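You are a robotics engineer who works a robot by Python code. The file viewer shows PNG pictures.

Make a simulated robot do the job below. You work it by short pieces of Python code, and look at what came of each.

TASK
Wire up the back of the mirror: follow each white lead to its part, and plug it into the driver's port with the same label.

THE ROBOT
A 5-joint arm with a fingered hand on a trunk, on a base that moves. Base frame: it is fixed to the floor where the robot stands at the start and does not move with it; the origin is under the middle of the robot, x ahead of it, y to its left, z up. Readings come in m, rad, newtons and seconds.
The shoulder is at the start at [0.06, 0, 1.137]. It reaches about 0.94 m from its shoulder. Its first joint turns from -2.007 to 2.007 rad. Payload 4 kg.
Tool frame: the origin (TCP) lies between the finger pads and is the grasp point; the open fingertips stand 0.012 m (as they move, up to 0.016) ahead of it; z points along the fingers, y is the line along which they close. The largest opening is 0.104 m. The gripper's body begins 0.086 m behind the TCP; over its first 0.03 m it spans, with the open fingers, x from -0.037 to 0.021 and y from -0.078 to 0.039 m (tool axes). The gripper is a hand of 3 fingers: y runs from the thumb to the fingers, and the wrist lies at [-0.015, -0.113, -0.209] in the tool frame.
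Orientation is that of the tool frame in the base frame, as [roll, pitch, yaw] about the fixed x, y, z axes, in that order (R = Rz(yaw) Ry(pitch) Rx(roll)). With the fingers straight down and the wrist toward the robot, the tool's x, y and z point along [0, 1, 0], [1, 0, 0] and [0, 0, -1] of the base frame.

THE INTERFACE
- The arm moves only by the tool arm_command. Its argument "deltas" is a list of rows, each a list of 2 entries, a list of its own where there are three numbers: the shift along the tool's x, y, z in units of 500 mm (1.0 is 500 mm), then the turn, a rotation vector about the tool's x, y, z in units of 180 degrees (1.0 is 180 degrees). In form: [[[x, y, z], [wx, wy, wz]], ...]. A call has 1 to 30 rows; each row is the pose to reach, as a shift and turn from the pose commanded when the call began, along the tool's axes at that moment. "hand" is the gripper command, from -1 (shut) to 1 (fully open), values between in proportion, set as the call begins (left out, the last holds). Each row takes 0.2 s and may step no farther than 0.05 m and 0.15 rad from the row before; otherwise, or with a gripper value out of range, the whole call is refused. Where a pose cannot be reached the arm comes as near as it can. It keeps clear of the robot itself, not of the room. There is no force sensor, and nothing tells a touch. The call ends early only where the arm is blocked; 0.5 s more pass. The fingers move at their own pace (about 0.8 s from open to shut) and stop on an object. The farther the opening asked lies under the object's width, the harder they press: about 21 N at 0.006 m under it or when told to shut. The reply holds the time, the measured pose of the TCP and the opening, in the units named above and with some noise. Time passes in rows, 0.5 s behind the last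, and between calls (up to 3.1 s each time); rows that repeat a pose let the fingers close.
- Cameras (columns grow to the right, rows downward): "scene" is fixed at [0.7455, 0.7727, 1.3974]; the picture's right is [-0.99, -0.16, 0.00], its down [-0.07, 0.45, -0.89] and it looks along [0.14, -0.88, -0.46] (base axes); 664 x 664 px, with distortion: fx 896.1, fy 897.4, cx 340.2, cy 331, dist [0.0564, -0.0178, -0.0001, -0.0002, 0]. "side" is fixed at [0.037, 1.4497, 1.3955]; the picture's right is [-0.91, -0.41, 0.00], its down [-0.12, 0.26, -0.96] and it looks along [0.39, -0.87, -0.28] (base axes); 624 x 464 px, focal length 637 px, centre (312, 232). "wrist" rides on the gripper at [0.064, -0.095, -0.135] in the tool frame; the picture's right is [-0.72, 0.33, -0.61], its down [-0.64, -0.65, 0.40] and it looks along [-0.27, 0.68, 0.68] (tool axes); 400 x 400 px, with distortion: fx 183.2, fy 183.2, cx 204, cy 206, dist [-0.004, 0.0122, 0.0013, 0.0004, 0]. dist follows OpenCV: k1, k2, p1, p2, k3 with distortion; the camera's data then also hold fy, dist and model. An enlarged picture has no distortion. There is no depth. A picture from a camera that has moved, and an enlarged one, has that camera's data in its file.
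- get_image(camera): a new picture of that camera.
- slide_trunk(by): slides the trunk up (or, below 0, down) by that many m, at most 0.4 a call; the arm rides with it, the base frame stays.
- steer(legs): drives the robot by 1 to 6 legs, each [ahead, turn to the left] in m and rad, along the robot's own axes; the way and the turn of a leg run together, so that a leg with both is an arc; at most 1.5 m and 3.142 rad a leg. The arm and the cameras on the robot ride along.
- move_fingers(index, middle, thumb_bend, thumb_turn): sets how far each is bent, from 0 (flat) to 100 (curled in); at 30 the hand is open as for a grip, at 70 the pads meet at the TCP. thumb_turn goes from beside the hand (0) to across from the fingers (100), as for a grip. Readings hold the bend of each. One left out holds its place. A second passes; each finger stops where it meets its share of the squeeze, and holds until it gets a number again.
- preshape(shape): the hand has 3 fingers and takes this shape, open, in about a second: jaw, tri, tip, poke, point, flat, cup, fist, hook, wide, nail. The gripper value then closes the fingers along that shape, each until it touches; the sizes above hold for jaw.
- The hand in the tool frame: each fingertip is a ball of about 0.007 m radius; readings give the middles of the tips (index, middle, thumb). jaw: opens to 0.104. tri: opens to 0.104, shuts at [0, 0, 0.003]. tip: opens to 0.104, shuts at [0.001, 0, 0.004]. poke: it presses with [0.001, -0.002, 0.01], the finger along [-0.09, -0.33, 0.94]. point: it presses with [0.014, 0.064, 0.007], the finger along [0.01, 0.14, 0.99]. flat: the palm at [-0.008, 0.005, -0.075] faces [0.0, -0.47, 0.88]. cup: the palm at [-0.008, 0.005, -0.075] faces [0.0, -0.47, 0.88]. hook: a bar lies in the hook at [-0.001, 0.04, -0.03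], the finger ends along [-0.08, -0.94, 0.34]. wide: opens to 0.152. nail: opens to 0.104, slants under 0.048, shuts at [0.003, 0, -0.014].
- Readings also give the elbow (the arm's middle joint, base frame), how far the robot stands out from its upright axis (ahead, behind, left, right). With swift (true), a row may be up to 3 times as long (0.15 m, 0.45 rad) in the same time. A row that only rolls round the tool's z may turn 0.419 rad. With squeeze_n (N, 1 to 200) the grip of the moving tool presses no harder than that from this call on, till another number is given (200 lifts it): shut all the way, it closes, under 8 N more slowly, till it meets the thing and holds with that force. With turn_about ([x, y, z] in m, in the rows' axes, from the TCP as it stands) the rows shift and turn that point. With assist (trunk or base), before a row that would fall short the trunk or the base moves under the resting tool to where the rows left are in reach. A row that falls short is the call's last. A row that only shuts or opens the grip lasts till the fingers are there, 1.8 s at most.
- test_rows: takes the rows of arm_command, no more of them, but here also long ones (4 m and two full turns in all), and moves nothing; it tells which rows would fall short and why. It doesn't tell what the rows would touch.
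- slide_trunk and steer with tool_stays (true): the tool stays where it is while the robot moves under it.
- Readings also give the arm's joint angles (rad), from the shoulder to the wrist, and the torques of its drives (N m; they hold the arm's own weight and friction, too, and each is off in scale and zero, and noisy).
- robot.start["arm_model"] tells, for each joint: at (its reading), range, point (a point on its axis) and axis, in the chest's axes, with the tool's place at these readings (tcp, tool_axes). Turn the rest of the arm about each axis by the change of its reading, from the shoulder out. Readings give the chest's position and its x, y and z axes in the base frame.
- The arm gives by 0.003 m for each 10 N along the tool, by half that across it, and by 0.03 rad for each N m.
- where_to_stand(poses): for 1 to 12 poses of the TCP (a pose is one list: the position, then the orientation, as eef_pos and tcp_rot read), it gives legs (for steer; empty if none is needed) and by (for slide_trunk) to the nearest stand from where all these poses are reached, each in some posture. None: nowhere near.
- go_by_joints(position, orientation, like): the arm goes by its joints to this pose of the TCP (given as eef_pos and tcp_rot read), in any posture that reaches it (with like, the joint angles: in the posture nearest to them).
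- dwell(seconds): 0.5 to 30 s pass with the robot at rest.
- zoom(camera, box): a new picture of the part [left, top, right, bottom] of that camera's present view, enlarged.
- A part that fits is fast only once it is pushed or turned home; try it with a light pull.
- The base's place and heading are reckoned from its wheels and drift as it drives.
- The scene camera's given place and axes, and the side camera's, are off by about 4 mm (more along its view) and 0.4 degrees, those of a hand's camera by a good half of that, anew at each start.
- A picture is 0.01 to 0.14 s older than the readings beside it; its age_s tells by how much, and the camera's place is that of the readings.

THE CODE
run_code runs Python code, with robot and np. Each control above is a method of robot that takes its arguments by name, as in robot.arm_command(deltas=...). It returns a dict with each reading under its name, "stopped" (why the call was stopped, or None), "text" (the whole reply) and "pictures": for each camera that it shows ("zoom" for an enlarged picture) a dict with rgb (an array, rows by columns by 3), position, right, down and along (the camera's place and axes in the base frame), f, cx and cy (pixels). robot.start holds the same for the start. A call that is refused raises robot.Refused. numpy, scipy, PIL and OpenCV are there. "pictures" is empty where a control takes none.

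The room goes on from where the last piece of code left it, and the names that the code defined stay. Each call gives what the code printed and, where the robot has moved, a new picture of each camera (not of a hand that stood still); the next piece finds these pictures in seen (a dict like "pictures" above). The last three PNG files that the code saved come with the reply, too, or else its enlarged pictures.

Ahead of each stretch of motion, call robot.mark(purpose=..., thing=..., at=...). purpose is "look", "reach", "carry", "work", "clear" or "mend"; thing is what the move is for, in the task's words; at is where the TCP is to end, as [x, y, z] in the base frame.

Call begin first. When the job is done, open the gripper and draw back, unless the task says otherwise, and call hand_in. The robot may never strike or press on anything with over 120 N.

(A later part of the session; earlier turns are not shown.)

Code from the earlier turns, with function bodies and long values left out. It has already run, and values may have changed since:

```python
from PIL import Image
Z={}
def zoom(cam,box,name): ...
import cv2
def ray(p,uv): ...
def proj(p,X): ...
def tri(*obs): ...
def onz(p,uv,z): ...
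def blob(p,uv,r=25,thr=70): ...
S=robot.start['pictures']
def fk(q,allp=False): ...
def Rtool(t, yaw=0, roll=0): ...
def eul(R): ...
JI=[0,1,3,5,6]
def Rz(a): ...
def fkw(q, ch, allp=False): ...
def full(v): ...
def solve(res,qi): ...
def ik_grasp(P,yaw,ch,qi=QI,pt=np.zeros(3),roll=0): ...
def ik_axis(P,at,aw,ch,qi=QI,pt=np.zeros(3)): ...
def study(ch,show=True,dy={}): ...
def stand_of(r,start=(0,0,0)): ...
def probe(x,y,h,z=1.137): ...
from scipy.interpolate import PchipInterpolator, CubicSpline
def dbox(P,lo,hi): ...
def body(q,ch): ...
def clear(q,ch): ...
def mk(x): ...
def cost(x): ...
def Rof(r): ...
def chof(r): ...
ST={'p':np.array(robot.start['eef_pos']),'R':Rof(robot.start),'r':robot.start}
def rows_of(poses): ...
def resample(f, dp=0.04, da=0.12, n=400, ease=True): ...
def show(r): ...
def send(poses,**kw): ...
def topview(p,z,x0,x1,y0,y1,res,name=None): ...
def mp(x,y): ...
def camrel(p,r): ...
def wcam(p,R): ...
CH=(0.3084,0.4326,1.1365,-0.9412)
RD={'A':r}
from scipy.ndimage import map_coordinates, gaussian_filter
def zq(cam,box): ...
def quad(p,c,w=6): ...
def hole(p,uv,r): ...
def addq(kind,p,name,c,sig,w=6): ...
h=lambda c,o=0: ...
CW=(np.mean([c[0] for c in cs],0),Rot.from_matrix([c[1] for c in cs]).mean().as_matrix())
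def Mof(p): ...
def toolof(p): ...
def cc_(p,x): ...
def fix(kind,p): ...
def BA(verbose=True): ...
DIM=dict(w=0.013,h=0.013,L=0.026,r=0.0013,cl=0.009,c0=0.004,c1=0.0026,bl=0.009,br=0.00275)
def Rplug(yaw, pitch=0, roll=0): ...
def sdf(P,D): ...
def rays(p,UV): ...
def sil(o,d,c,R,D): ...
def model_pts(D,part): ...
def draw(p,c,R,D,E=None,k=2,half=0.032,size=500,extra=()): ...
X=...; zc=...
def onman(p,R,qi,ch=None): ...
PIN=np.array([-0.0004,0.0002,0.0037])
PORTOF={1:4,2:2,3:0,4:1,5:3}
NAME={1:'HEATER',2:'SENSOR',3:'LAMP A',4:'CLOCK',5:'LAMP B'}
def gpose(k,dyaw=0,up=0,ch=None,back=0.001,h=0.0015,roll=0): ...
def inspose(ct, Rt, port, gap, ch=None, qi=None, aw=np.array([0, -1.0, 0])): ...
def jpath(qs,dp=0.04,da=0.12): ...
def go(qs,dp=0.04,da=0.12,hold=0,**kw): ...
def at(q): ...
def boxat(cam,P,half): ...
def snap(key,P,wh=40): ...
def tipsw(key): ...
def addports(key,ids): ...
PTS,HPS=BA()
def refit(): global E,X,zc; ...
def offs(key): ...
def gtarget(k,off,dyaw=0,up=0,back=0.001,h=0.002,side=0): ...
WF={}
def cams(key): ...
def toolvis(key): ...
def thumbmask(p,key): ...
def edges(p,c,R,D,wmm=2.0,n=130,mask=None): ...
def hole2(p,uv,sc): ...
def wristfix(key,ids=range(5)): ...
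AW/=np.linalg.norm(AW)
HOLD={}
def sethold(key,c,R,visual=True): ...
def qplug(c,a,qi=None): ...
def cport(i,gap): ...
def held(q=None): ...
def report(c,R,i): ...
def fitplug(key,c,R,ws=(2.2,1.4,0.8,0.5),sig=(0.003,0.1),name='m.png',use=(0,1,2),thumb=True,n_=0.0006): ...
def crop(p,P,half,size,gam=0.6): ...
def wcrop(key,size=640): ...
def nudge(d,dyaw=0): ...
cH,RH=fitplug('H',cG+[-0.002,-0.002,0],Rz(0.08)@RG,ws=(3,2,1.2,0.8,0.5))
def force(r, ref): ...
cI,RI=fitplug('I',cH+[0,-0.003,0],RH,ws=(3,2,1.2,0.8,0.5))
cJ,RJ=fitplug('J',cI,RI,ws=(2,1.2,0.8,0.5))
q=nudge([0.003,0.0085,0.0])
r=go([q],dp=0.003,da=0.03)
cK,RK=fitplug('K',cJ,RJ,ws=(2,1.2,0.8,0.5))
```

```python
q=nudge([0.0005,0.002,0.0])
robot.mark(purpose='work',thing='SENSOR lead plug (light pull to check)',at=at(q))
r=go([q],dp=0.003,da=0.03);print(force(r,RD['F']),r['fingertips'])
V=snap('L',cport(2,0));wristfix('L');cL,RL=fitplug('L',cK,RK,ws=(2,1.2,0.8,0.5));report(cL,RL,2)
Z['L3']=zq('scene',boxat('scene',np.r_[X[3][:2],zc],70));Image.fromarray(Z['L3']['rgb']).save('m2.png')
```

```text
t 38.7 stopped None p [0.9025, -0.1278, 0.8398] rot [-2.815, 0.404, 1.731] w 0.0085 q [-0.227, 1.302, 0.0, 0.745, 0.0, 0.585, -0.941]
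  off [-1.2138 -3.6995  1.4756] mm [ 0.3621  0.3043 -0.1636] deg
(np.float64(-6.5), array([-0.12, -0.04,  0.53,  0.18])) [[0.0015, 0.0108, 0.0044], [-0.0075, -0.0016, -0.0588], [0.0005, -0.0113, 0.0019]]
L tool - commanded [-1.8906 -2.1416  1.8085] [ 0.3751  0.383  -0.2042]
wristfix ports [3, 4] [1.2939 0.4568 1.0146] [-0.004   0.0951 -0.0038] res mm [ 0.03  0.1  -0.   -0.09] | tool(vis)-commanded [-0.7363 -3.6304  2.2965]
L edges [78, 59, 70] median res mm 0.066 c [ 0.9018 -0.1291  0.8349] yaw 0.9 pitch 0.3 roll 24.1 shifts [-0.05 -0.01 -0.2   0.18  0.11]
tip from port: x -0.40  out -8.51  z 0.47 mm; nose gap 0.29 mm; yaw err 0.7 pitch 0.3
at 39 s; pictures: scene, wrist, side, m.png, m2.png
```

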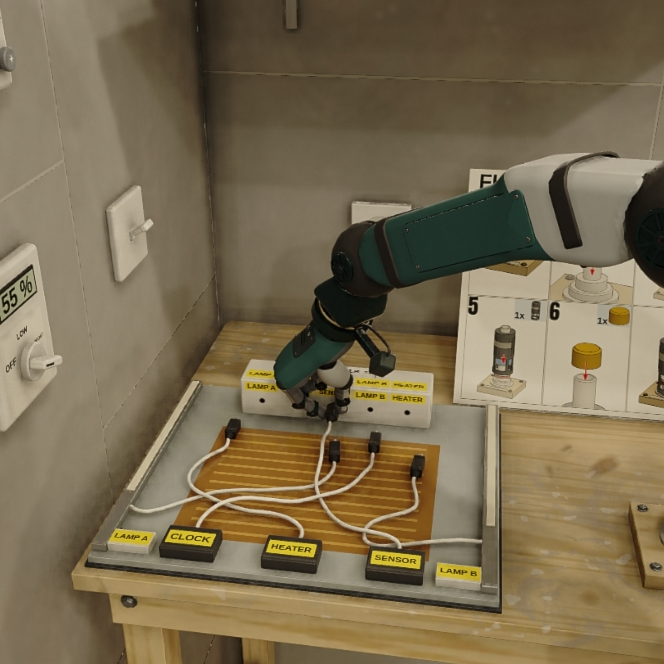

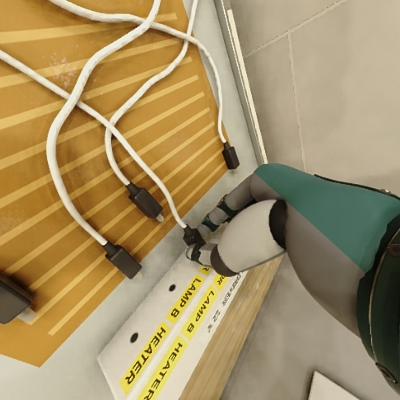

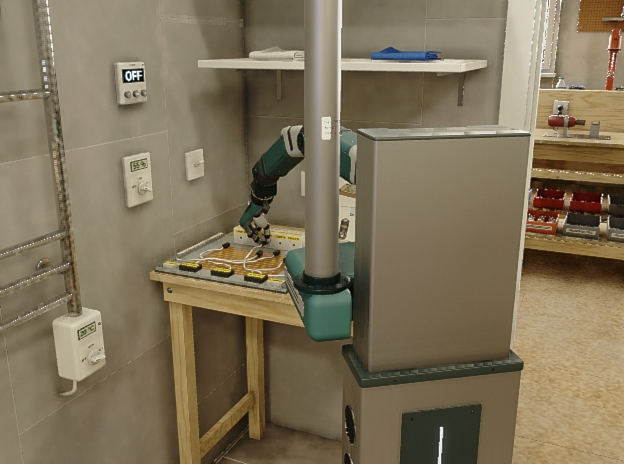

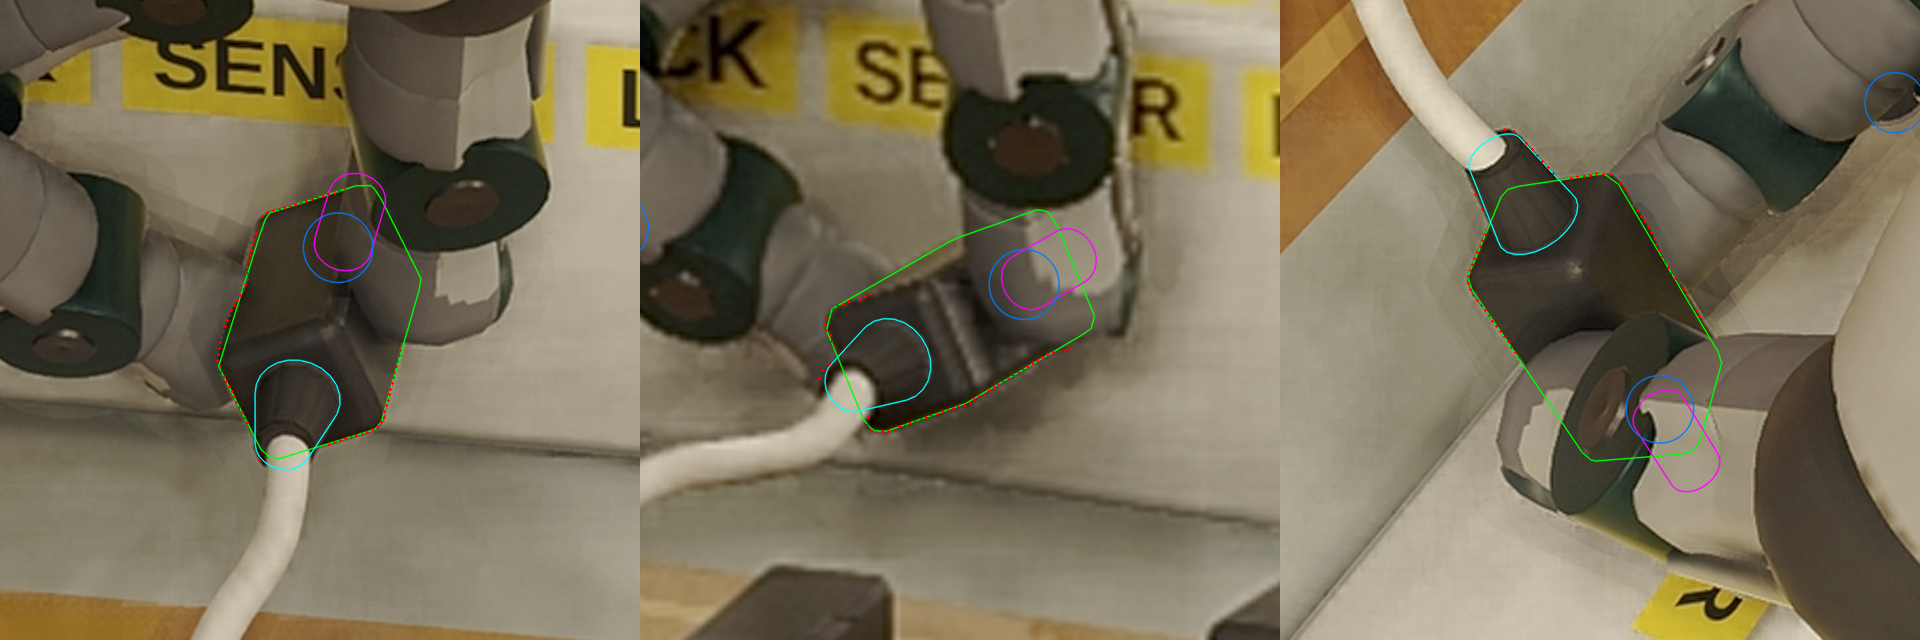

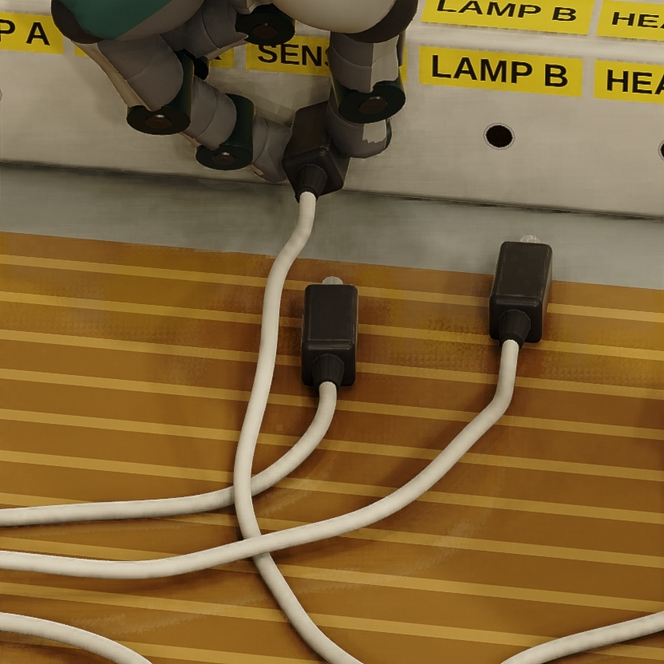

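```python
def whiteness(p):
    im=gaussian_filter(p['rgb'].astype(float),(0.8,0.8,0));return im.min(2)
def trace(p,pts,n=40,w=10):
    Wm=whiteness(p);pts=np.array(pts,float);L=np.r_[0,np.cumsum(np.linalg.norm(np.diff(pts,axis=0),axis=1))];f=CubicSpline(L,pts);out=[]
    for s in np.linspace(0,L[-1],n):
        a=f(s);d=f(s,1);nn=np.array([d[1],-d[0]])/np.linalg.norm(d);ts=np.arange(-w,w+.1,0.5);P=a+ts[:,None]*nn
        v=map_coordinates(Wm,[P[:,1],P[:,0]],order=1);m=v>(v.max()+np.percentile(v,15))/2;out.append(P[m].mean(0))
    return np.array(out)
def lead3d(pa,A,pb,B):
    fb=CubicSpline(np.arange(len(B)),B)(np.linspace(0,len(B)-1,400));ob,db=rays(pb,fb);out=[]
    for u in A:
        o,d=ray(pa,u);n=np.cross(d,db);dist=np.abs(n@(ob-o))/np.linalg.norm(n,axis=1);j=dist.argmin();out.append(np.r_[tri((pa,u),(pb,fb[j]))[0],dist[j]])
    return np.array(out)
Z['Lw']=zq('wrist',[70,110,210,250]);Image.fromarray(Z['Lw']['rgb']).save('m.png')
A=trace(Z['L3'],[(307,200),(303,232),(280,268),(270,320),(260,395),(244,455),(243,495)],20,14)
pw=cc_(fix('wrist',Z['Lw']),WF['L']);o_=fix('wrist',seen['wrist'])
b0=[(183,224),(175,205),(160,181),(140,158),(120,135),(100,115)]
B=trace(Z['Lw'],[proj(fix('wrist',Z['Lw']),sum(ray(o_,u)))[0] for u in b0],30,11)
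LD=lead3d(fix('scene',Z['L3']),A,pw,B);print(LD)
print('plug 3 now');c3,R3=np.r_[X[3][:2],zc],Rplug(X[3][2])
Image.fromarray(np.hstack([draw(fix('scene',Z['L3']),c3,R3,DIM),draw(pw,c3,R3,DIM)])).save('m2.png')
```

```text
[[ 0.8995 -0.1017  0.8367  0.0008]
 [ 0.8991 -0.0961  0.8356  0.    ]
 [ 0.8954 -0.071   0.8475  0.    ]
 [ 0.897  -0.0686  0.845   0.    ]
 [ 0.902  -0.0786  0.8349  0.    ]
 [ 0.9008 -0.0665  0.8383  0.    ]
 [ 0.9006 -0.0604  0.838   0.    ]
 [ 0.9002 -0.0546  0.8373  0.    ]
 [ 0.8994 -0.0488  0.8366  0.    ]
 [ 0.8987 -0.0435  0.8357  0.    ]
 [ 0.8982 -0.0387  0.8345  0.    ]
 [ 0.898  -0.0342  0.8331  0.    ]
 [ 0.8979 -0.0298  0.8317  0.    ]
 [ 0.898  -0.0258  0.8302  0.    ]
 [ 0.8983 -0.0223  0.8282  0.    ]
 [ 0.8988 -0.0192  0.826   0.    ]
 [ 0.8989 -0.0151  0.8246  0.    ]
 [ 0.8989 -0.0115  0.8228  0.    ]
 [ 0.8975 -0.0064  0.8222  0.    ]
 [ 0.8973 -0.003   0.8201  0.    ]]
plug 3 now
at 39 s; pictures: m.png, m2.png
```

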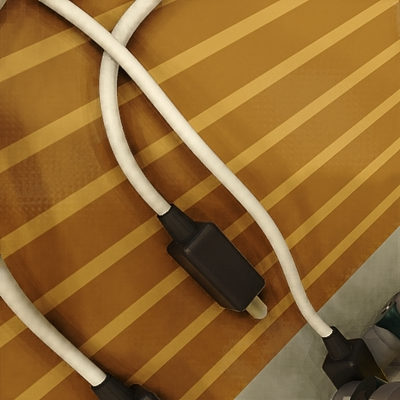

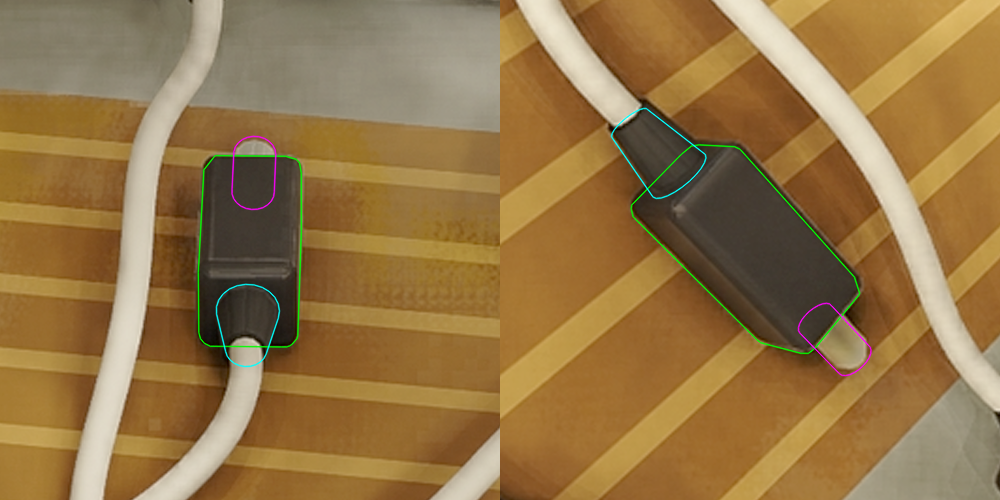

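```python
Z['Ls']=zq('side',boxat('side',np.array([0.9,-0.06,0.825]),39));ps_=fix('side',Z['Ls'])
im=cv2.resize(Z['Ls']['rgb'],None,fx=2,fy=2,interpolation=cv2.INTER_CUBIC)
for u in proj(ps_,LD[:,:3]): cv2.circle(im,(int(2*u[0]),int(2*u[1])),3,(255,0,0),-1)
Image.fromarray(im).save('m.png')
```

```text
at 39 s; pictures: m.png
```

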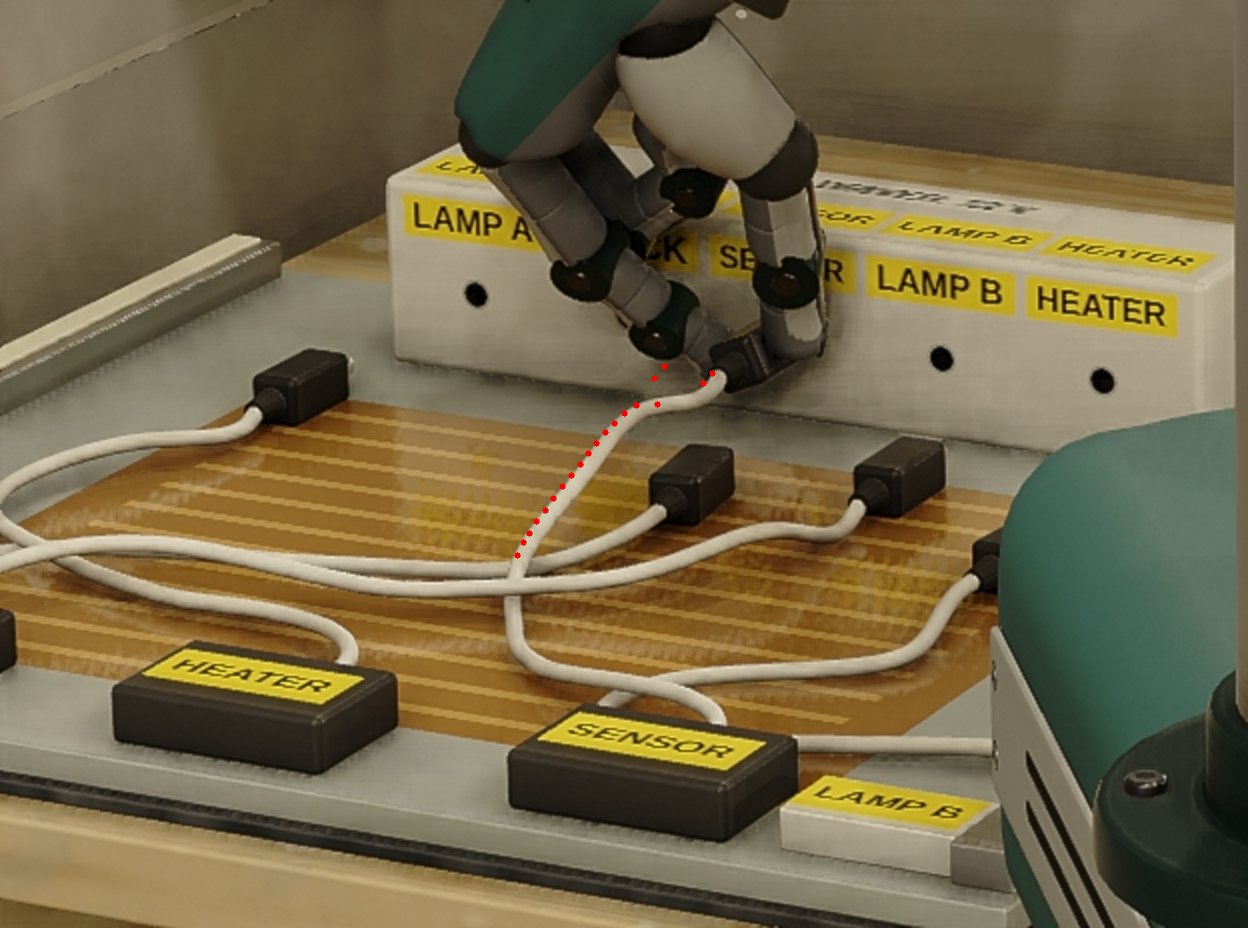

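```python
p0=fix('scene',S['scene'])
zz=lambda u:((u[0]-392.2)/1357.4,(u[1]-150.1)/1357.4)
pz1=dict(S['scene']);pz1.pop('dist');pz1.pop('fy');pz1.update(f=1357.4,cx=392.2,cy=150.1);pz1=fix('scene',pz1)
LE={'LAMP A':[(78,415),(105,422),(150,411),(200,394),(260,390),(320,388),(362,378),(381,360),(384,349)],
'CLOCK':[(177,446),(190,423),(225,406),(270,405),(320,409),(370,399),(415,377),(439,352),(441,335)],
'HEATER':[(334,462),(325,440),(290,425),(250,420),(200,403),(168,383),(168,360),(195,338),(218,326),(223,313)],
'SENSOR':[(483,477),(470,462),(430,450),(380,432),(335,405),(310,378),(286,342),(290,319)],
'LAMP B':[(606,467),(550,466),(490,472),(445,472),(429,460),(440,439),(480,425),(505,410),(507,390),(505,372)]}
for n,u in LE.items():
    P=np.array([onz(pz1,a,0.817) for a in u]);L=np.r_[0,np.cumsum(np.linalg.norm(np.diff(P,axis=0),axis=1))];f=CubicSpline(L,P)(np.linspace(0,L[-1],200))
    k=[k for k in NAME if NAME[k]==n][0];boot=PTS['port%d'%PORTOF[k]]+[0,0.0355,0]
    print(n,'root',P[0][:2],'length %.3f'%np.linalg.norm(np.diff(f,axis=0),axis=1).sum(),'straight to its port %.3f'%np.linalg.norm(boot-P[0]))
Z['Lall']=zq('scene',[90,360,510,600])
im=topview(fix('scene',Z['Lall']),0.816,0.68,1.12,-0.16,0.16,0.0005)
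for x in np.arange(0.7,1.11,0.05): cv2.line(im,(int((x-0.68)/0.0005),0),(int((x-0.68)/0.0005),640),(0,90,255),1);cv2.putText(im,'%.2f'%x,(int((x-0.68)/0.0005)+2,14),0,0.45,(255,255,255),1)
for y in np.arange(-0.15,0.16,0.05): cv2.line(im,(0,int((0.16-y)/0.0005)),(880,int((0.16-y)/0.0005)),(0,90,255),1);cv2.putText(im,'%.2f'%y,(2,int((0.16-y)/0.0005)-2),0,0.45,(255,255,255),1)
Image.fromarray(im).save('m.png')
```

```text
LAMP A root [1.0801 0.0598] length 0.249 straight to its port 0.190
CLOCK root [1.0027 0.0808] length 0.258 straight to its port 0.197
HEATER root [0.8961 0.0799] length 0.262 straight to its port 0.205
SENSOR root [0.7982 0.0789] length 0.246 straight to its port 0.214
LAMP B root [0.7202 0.056 ] length 0.248 straight to its port 0.215
at 39 s; pictures: m.png
```

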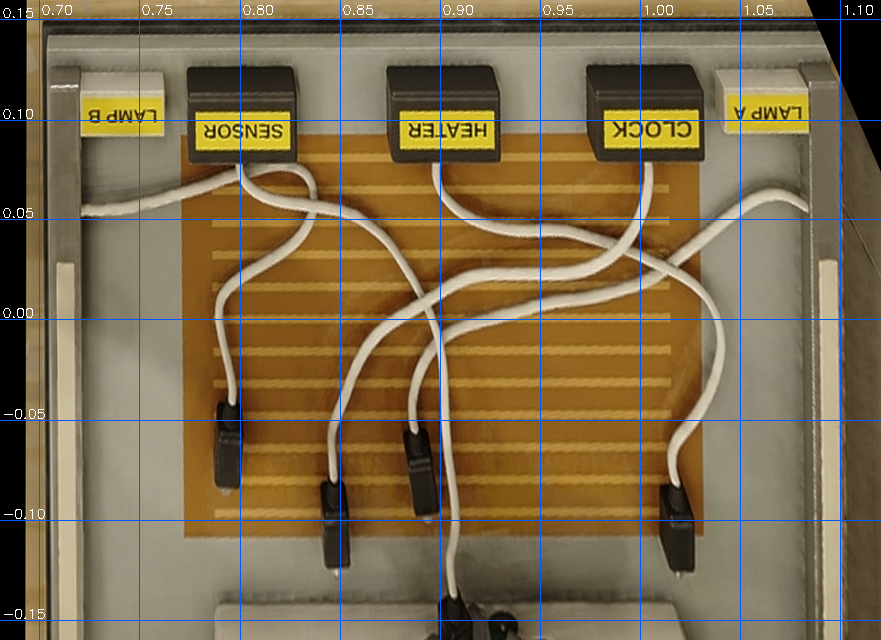

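```python
OFF=np.array([-0.0007,-0.0011,0.0025])
THB=np.array([0.0002,-0.0198,0.0031])
def qat(P,pt,yaw=0,roll=0):
    q,e=ik_grasp(np.array(P)-OFF,np.radians(yaw),CH,ST['q'],pt=pt,roll=np.radians(roll));assert e<1e-5,(P,e);return q
p,R=ST['p'],ST['R'];T0_=p+R@THB+OFF;yaw0=np.degrees(np.arctan2(R[1,1],R[0,1]));roll0=np.degrees(np.arcsin(-R[2,1]));print(T0_,yaw0,roll0)
q_up=qat(T0_+[0.002,0.008,0.02],THB,yaw0*0.8,roll0*0.8)
qs=[q_up,qat([0.906,-0.092,0.864],THB,3,10),qat([0.92,-0.062,0.849],THB,1,6),qat([0.917,-0.048,0.8305],THB,0,5)]
qs2=[qat([0.90,-0.047,0.829],THB,0,5),qat([0.882,-0.047,0.829],THB,0,4),qat([0.869,-0.053,0.827],THB,0,2)]
for q in qs+qs2:
    p,R=fkw(q,CH);print(q[JI].round(2),'index',(p+R@HPS['idx']+OFF).round(4),'cam',(p+R@CW[0]).round(3))
poses=[(ST['p'],ST['R'])]+jpath(qs,0.016,0.09)
assert 'every row' in robot.test_rows(deltas=rows_of(poses))['text']
robot.mark(purpose='clear',thing='SENSOR lead plug',at=at(qs[-1]))
r=send(poses,hand=-0.52);ST['q']=qs[-1];print(r['fingertips'])
V=snap('M',np.array([0.905,-0.08,0.83]),wh=70);wristfix('M')
Image.fromarray(np.hstack([crop(p,np.array([0.905,-0.08,0.83]),0.06,640,0.8) for p in cams('M')])).save('m.png')
print('thumb at',toolvis('M')[0]+toolvis('M')[1]@THB)
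```

```text
[ 0.8833 -0.1269  0.8438] 1.6448434669443817 16.863037660987825
[-0.24  1.18  0.96  0.41 -0.94] index [ 0.9241 -0.1192  0.8541] cam [0.833 0.001 0.968]
[-0.29  1.13  1.08  0.26 -0.93] index [ 0.9454 -0.0912  0.8567] cam [0.842 0.03  0.959]
[-0.32  1.12  1.15  0.15 -0.83] index [ 0.9598 -0.0625  0.8445] cam [0.854 0.06  0.943]
[-0.33  1.13  1.2   0.1  -0.79] index [ 0.9569 -0.0492  0.8266] cam [0.852 0.074 0.926]
[-0.32  1.09  1.29  0.04 -0.81] index [ 0.9399 -0.0482  0.8252] cam [0.835 0.076 0.923]
[-0.31  1.05  1.4  -0.06 -0.83] index [ 0.9219 -0.0482  0.8259] cam [0.815 0.079 0.918]
[-0.29  1.04  1.47 -0.18 -0.86] index [ 0.909  -0.0543  0.8253] cam [0.798 0.077 0.907]
t 41.8 stopped None p [0.9369, -0.0467, 0.8307] rot [-3.036, 0.481, 1.622] w 0.0268 q [-0.333, 1.127, 0.0, 1.199, 0.0, 0.105, -0.792]
  off [-0.7717 -1.072   1.6024] mm [0.1719 0.3616 0.1108] deg
[[-0.0004, 0.0199, 0.0041], [-0.009, -0.0033, -0.0469], [0.0001, -0.0198, 0.0018]]
M tool - commanded [ 0.6349 -0.4241  1.0857] [0.0291 0.3021 0.1023]
wristfix ports [3] [-0.3914  0.3674 -0.3313] [-0.036  -0.0211  0.0192] res mm [-0.01  0.01] | tool(vis)-commanded [-0.0934 -0.4311  0.8807]
thumb at [ 0.9176 -0.0474  0.829 ]
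at 42 s; pictures: scene, wrist, side, m.png
```

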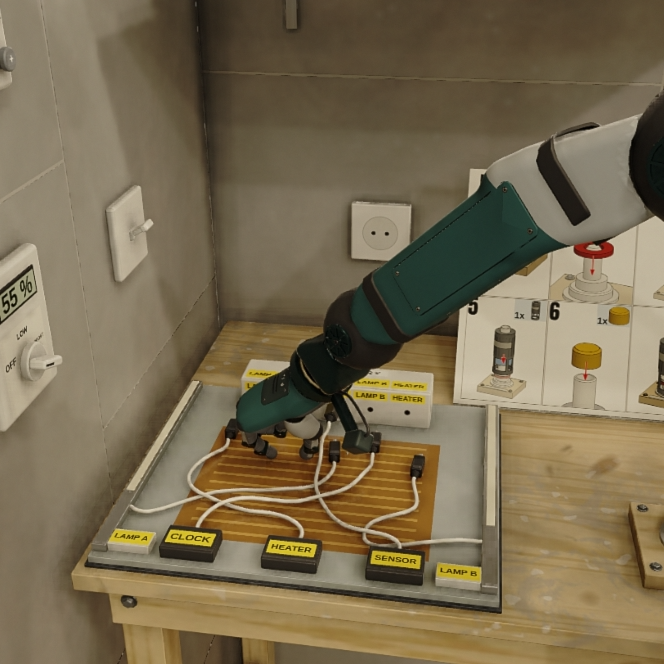

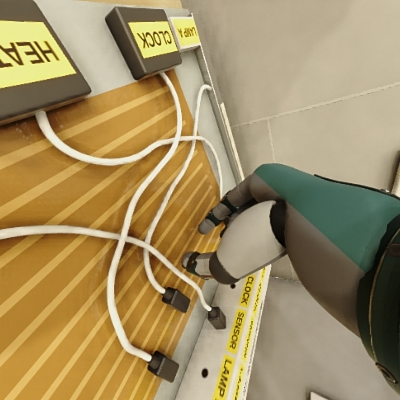

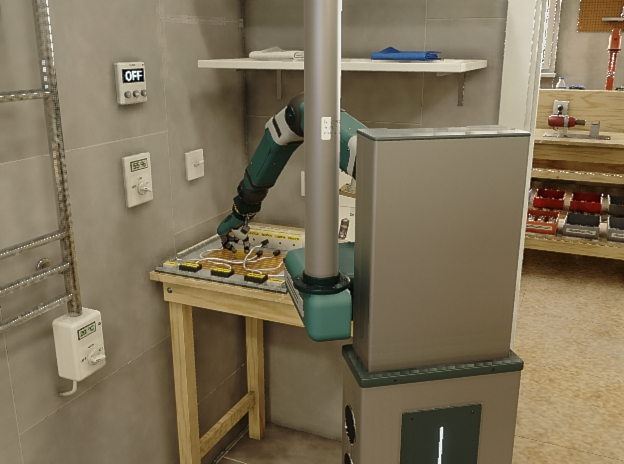

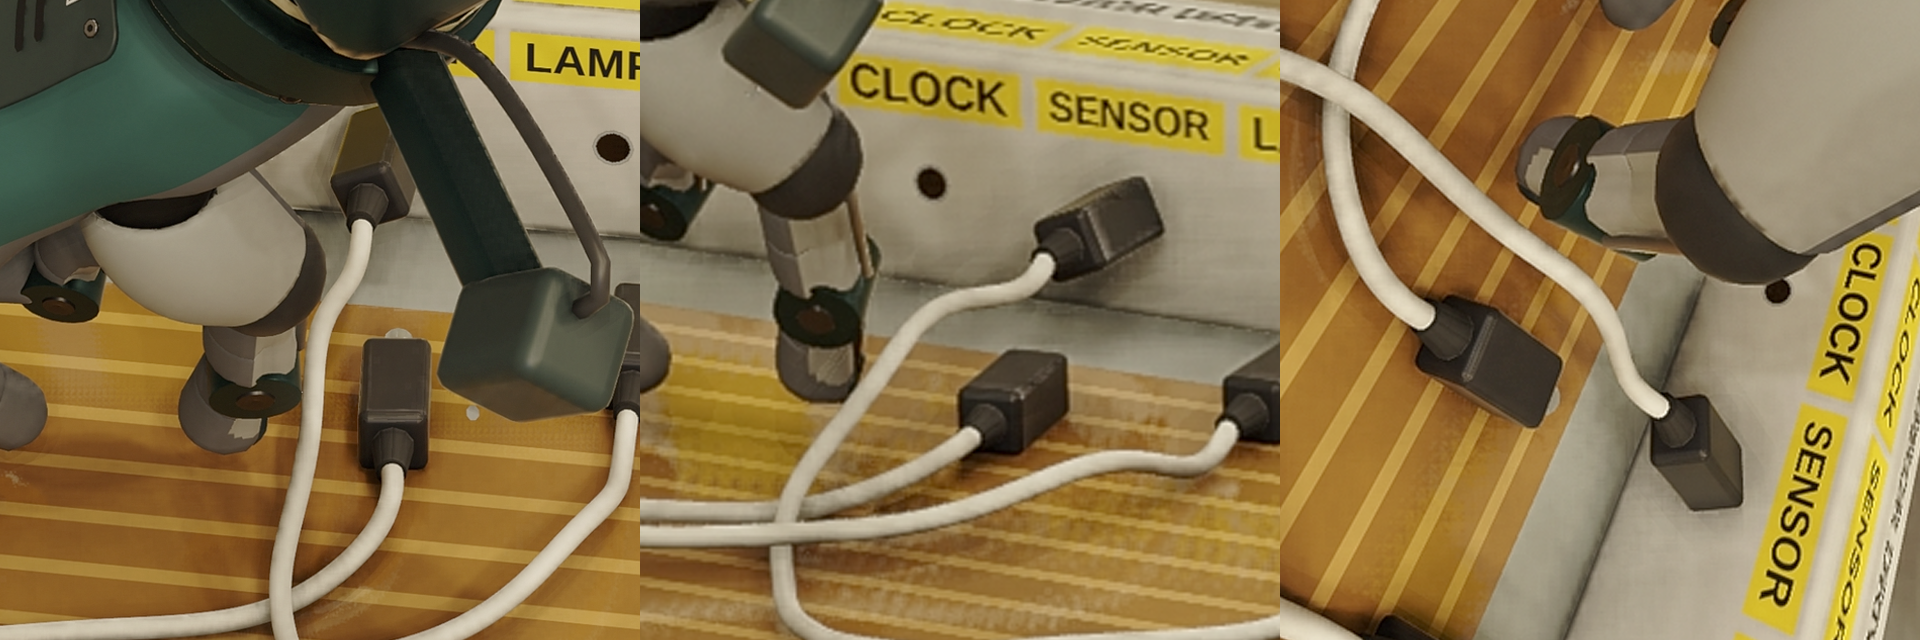

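```python
OFF=np.array([-0.0002,-0.0005,0.0012])
qs2=[qat([0.90,-0.047,0.8292],THB,0,5),qat([0.882,-0.047,0.8292],THB,0,4),qat([0.869,-0.053,0.827],THB,0,2)]
robot.mark(purpose='reach',thing='LAMP A lead plug (easing the SENSOR lead aside)',at=at(qs2[-1]))
r=go(qs2,dp=0.008,da=0.05)
V=snap('N',np.array([0.885,-0.07,0.825]),wh=70);wristfix('N')
Image.fromarray(np.hstack([crop(p,np.array([0.88,-0.075,0.83]),0.06,640,0.8) for p in cams('N')])).save('m.png')
print('thumb at',toolvis('N')[0]+toolvis('N')[1]@THB)
```

```text
t 43.9 stopped None p [0.8875, -0.0518, 0.8296] rot [-3.097, 0.578, 1.592] w 0.024 q [-0.291, 1.025, 0.0, 1.484, 0.0, -0.175, -0.855]
  off [-1.5822 -0.8362  1.7926] mm [ 0.1868  0.1394 -0.1884] deg
N tool - commanded [-0.8442  0.3947  1.4788] [ 0.2575  0.1414 -0.1501]
wristfix ports [3, 4] [0.2202 0.5544 0.5546] [-0.0196  0.0206  0.0054] res mm [-0.01  0.09  0.01 -0.08] | tool(vis)-commanded [-0.7763 -0.4697  1.5088]
thumb at [ 0.8684 -0.0529  0.8273]
at 44 s; pictures: scene, wrist, side, m.png
```

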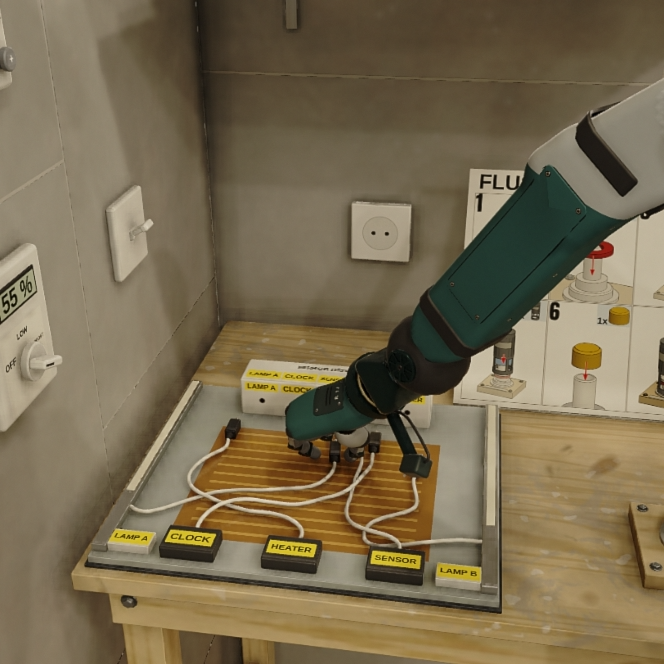

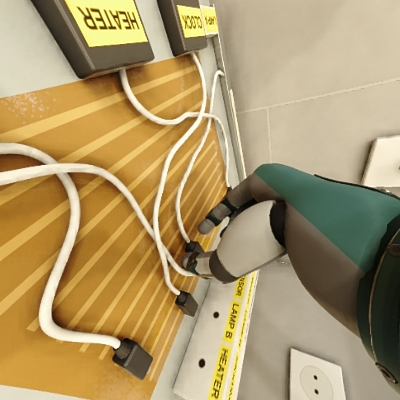

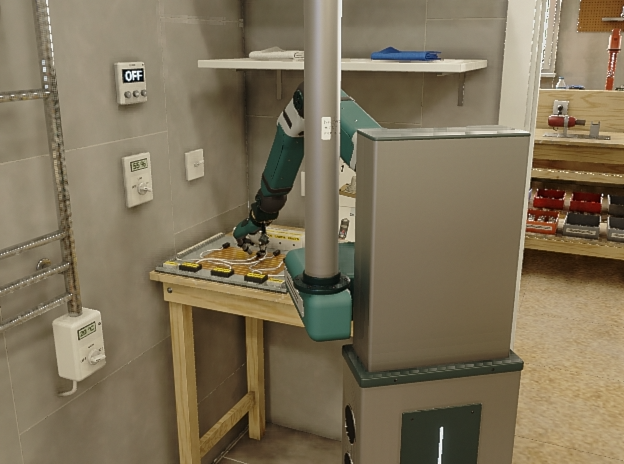

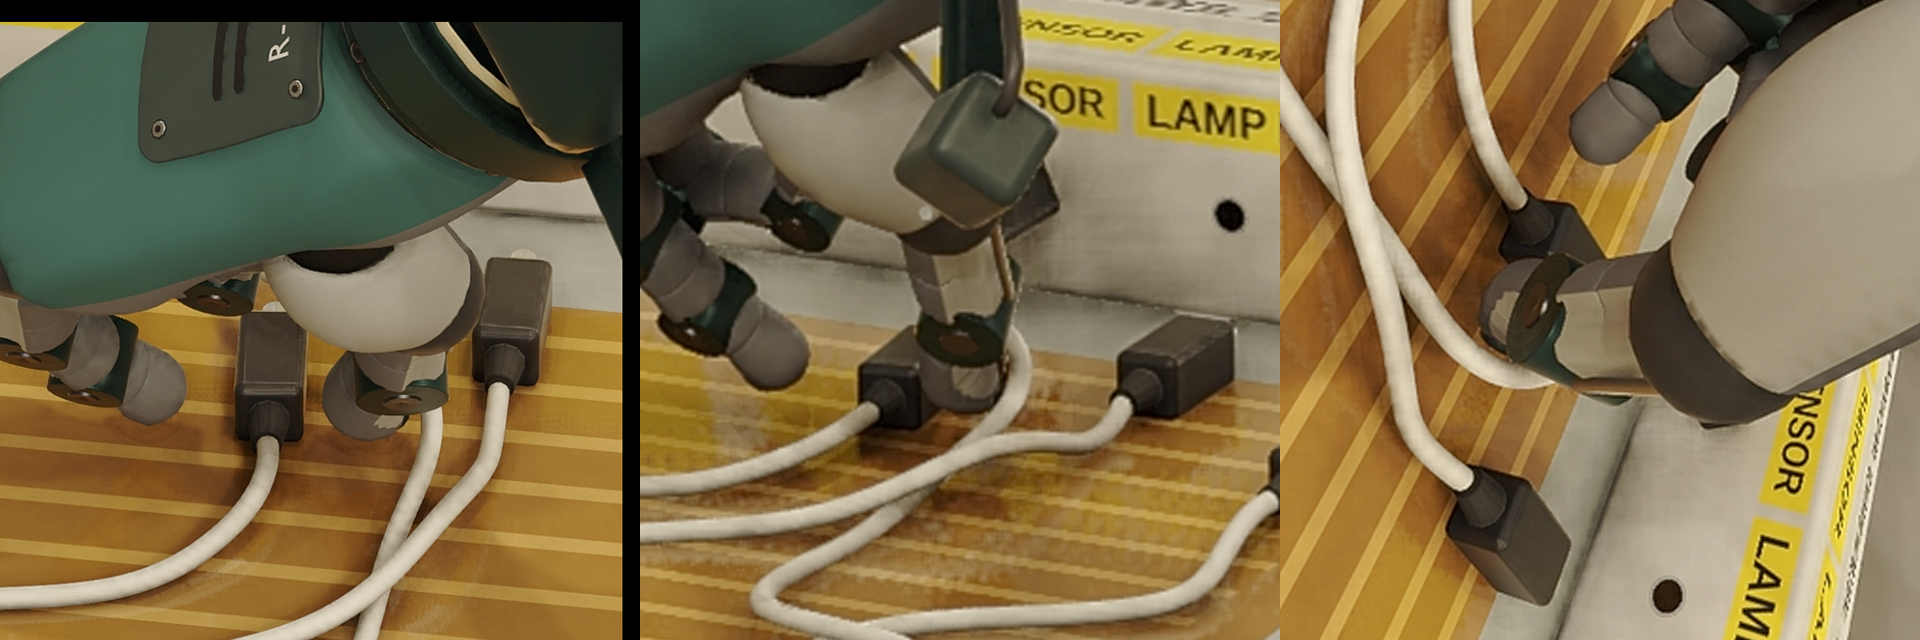

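```python
OFF=np.array([-0.0006,-0.0005,0.0014])
k=3;c3=np.r_[X[3][:2],zc];R3=Rplug(X[3][2])
Pg=c3-0.0015*R3[:,1]+[0,0,0.0017]
qs=[qat(Pg+[-0.0005,0.012,0.0015],PIN,0.4,0.5),qat(Pg,PIN,0.4,0)]
robot.mark(purpose='reach',thing='LAMP A lead plug',at=at(qs[-1]))
r=go(qs,dp=0.006,da=0.05)
V=snap('O',c3);wristfix('O');tp,Rv=toolvis('O');print('pinch - plug',(tp+Rv@PIN-c3)@R3*1000)
Image.fromarray(np.hstack([draw(p,c3,R3,DIM,half=0.04,size=640,extra=[(tp+Rv@HPS[n],0.007) for n in('idx','thb')]) for p in cams('O')])).save('m.png')
```

```text
t 45.3 stopped None p [0.8881, -0.0688, 0.8238] rot [-3.135, 0.643, 1.582] w 0.0268 q [-0.274, 1.061, 0.0, 1.47, 0.0, -0.262, -0.897]
  off [-1.4299 -1.3653  2.3288] mm [0.0389 0.3026 0.0153] deg
O tool - commanded [-1.0542 -0.7003  1.2923] [0.0237 0.3205 0.0097]
wristfix ports [3, 4] [0.4061 0.1736 0.4861] [ 0.0018  0.0295 -0.0049] res mm [ 0.01  0.06  0.   -0.05] | tool(vis)-commanded [-0.6571 -1.2297  1.5757]
pinch - plug [ 0.1762 -0.7885  1.8746]
at 45 s; pictures: scene, wrist, side, m.png
```

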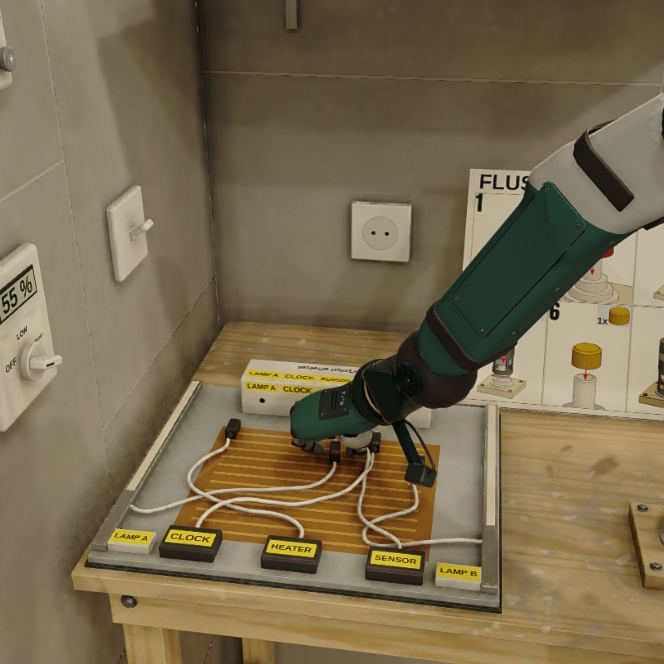

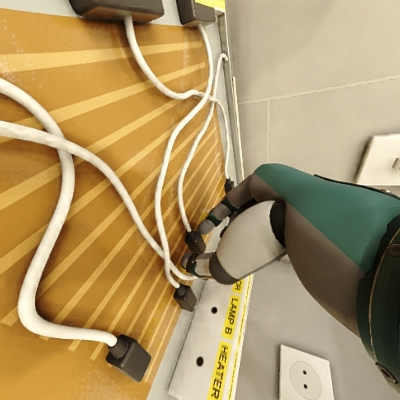

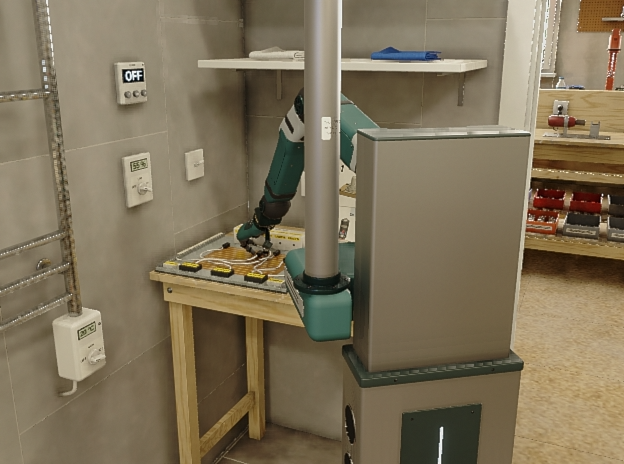

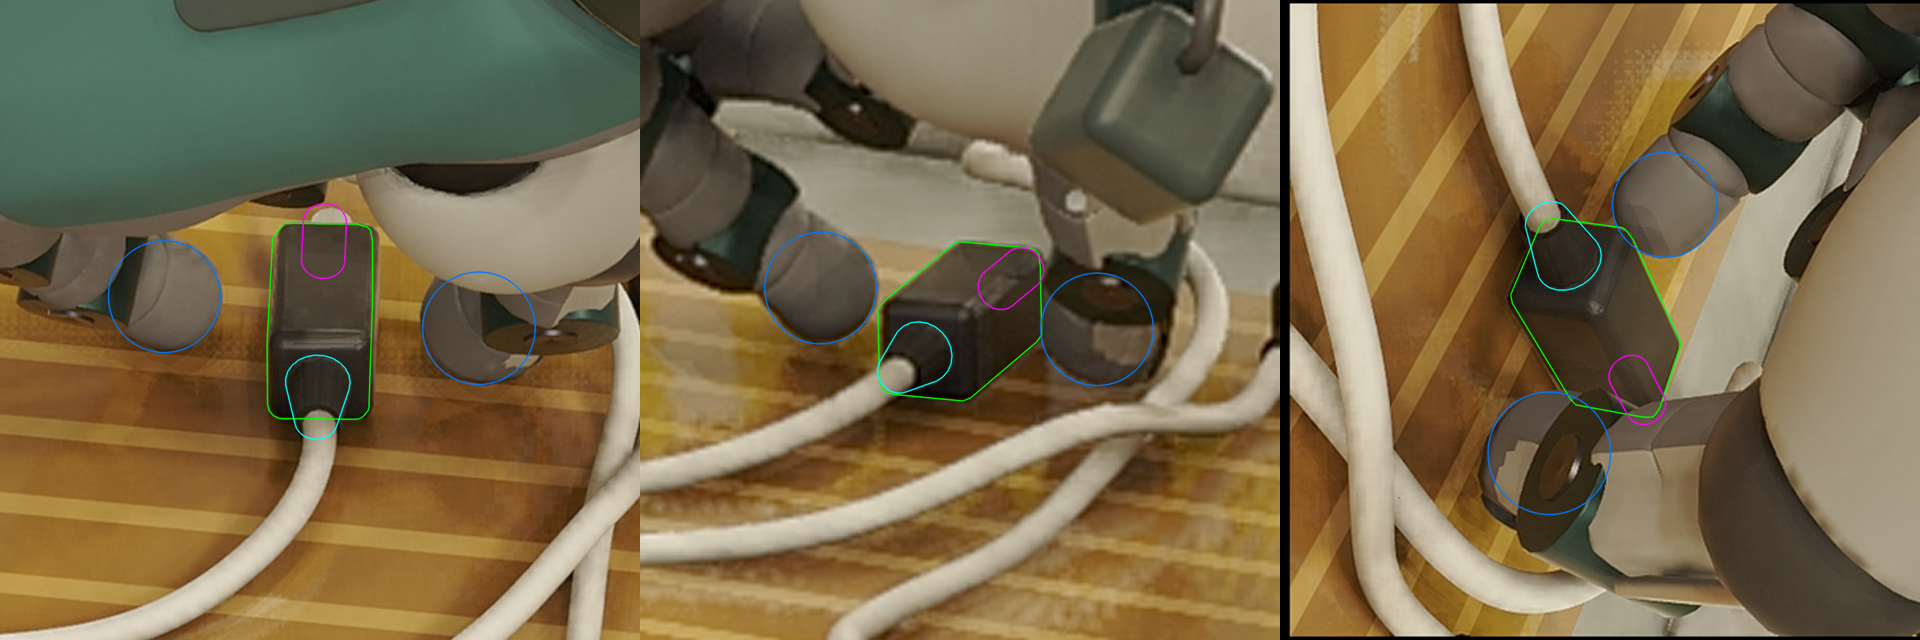

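```python
robot.mark(purpose='reach',thing='LAMP A lead plug',at=at(ST['q']))
r=send([(ST['p'],ST['R'])],hand=-1);print(r['fingertips'])
V=snap('P',c3);wristfix('P');cP,RP=fitplug('P',c3,Rz(-0.06)@R3,ws=(3,2.2,1.4,0.8,0.5))
sethold('P',cP,RP);print(HOLD['c']*1000,HOLD['R'][:,1])
for g_ in (0.014,-0.008):
    q=qplug(cport(0,g_)-OFF,AW);p,R=fkw(q,CH);print(q[JI].round(2),'roll',np.degrees(np.arcsin(-R[2,1])).round(1),'cam',(p+R@CW[0]).round(3),'idx',(p+R@np.array([0,0.0125,0.004])).round(4),'thb',(p+R@np.array([0,-0.0125,0.004])).round(4))
```

```text
t 46.2 stopped None p [0.8881, -0.0687, 0.8234] rot [-3.135, 0.642, 1.582] w 0.0165 q [-0.274, 1.061, 0.0, 1.47, 0.0, -0.262, -0.897]
  off [-1.4299 -1.2653  1.9288] mm [0.0962 0.3032 0.0155] deg
[[0.0008, 0.0101, 0.002], [-0.0096, -0.0044, -0.0531], [0.0001, -0.0129, 0.0022]]
P tool - commanded [-1.0773 -0.5403  1.0484] [0.0622 0.3543 0.0177]
wristfix ports [3, 4] [0.256  0.268  0.5058] [-0.0038  0.0224  0.0028] res mm [ 0.    0.06  0.   -0.06] | tool(vis)-commanded [-0.7994 -1.1285  1.1697]
P edges [86, 58, 58] median res mm 0.057 c [ 0.8887 -0.0719  0.8186] yaw 6.1 pitch -0.0 roll 1.9 shifts [-0.06  0.03  0.12  0.28  0.04]
[-0.2135 -0.001   5.1976] [-0.7963  0.0996  0.5966]
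[-0.3   1.3   1.02 -0.28 -0.67] roll -16.8 cam [0.893 0.029 0.88 ] idx [ 1.0033 -0.1147  0.8376] thb [ 0.9794 -0.1123  0.8303]
[-0.28  1.35  0.88 -0.15 -0.71] roll -13.4 cam [0.896 0.007 0.886] idx [ 1.0036 -0.1367  0.8369] thb [ 0.9794 -0.1343  0.8311]
at 46 s; pictures: scene, wrist, side, m.png
```

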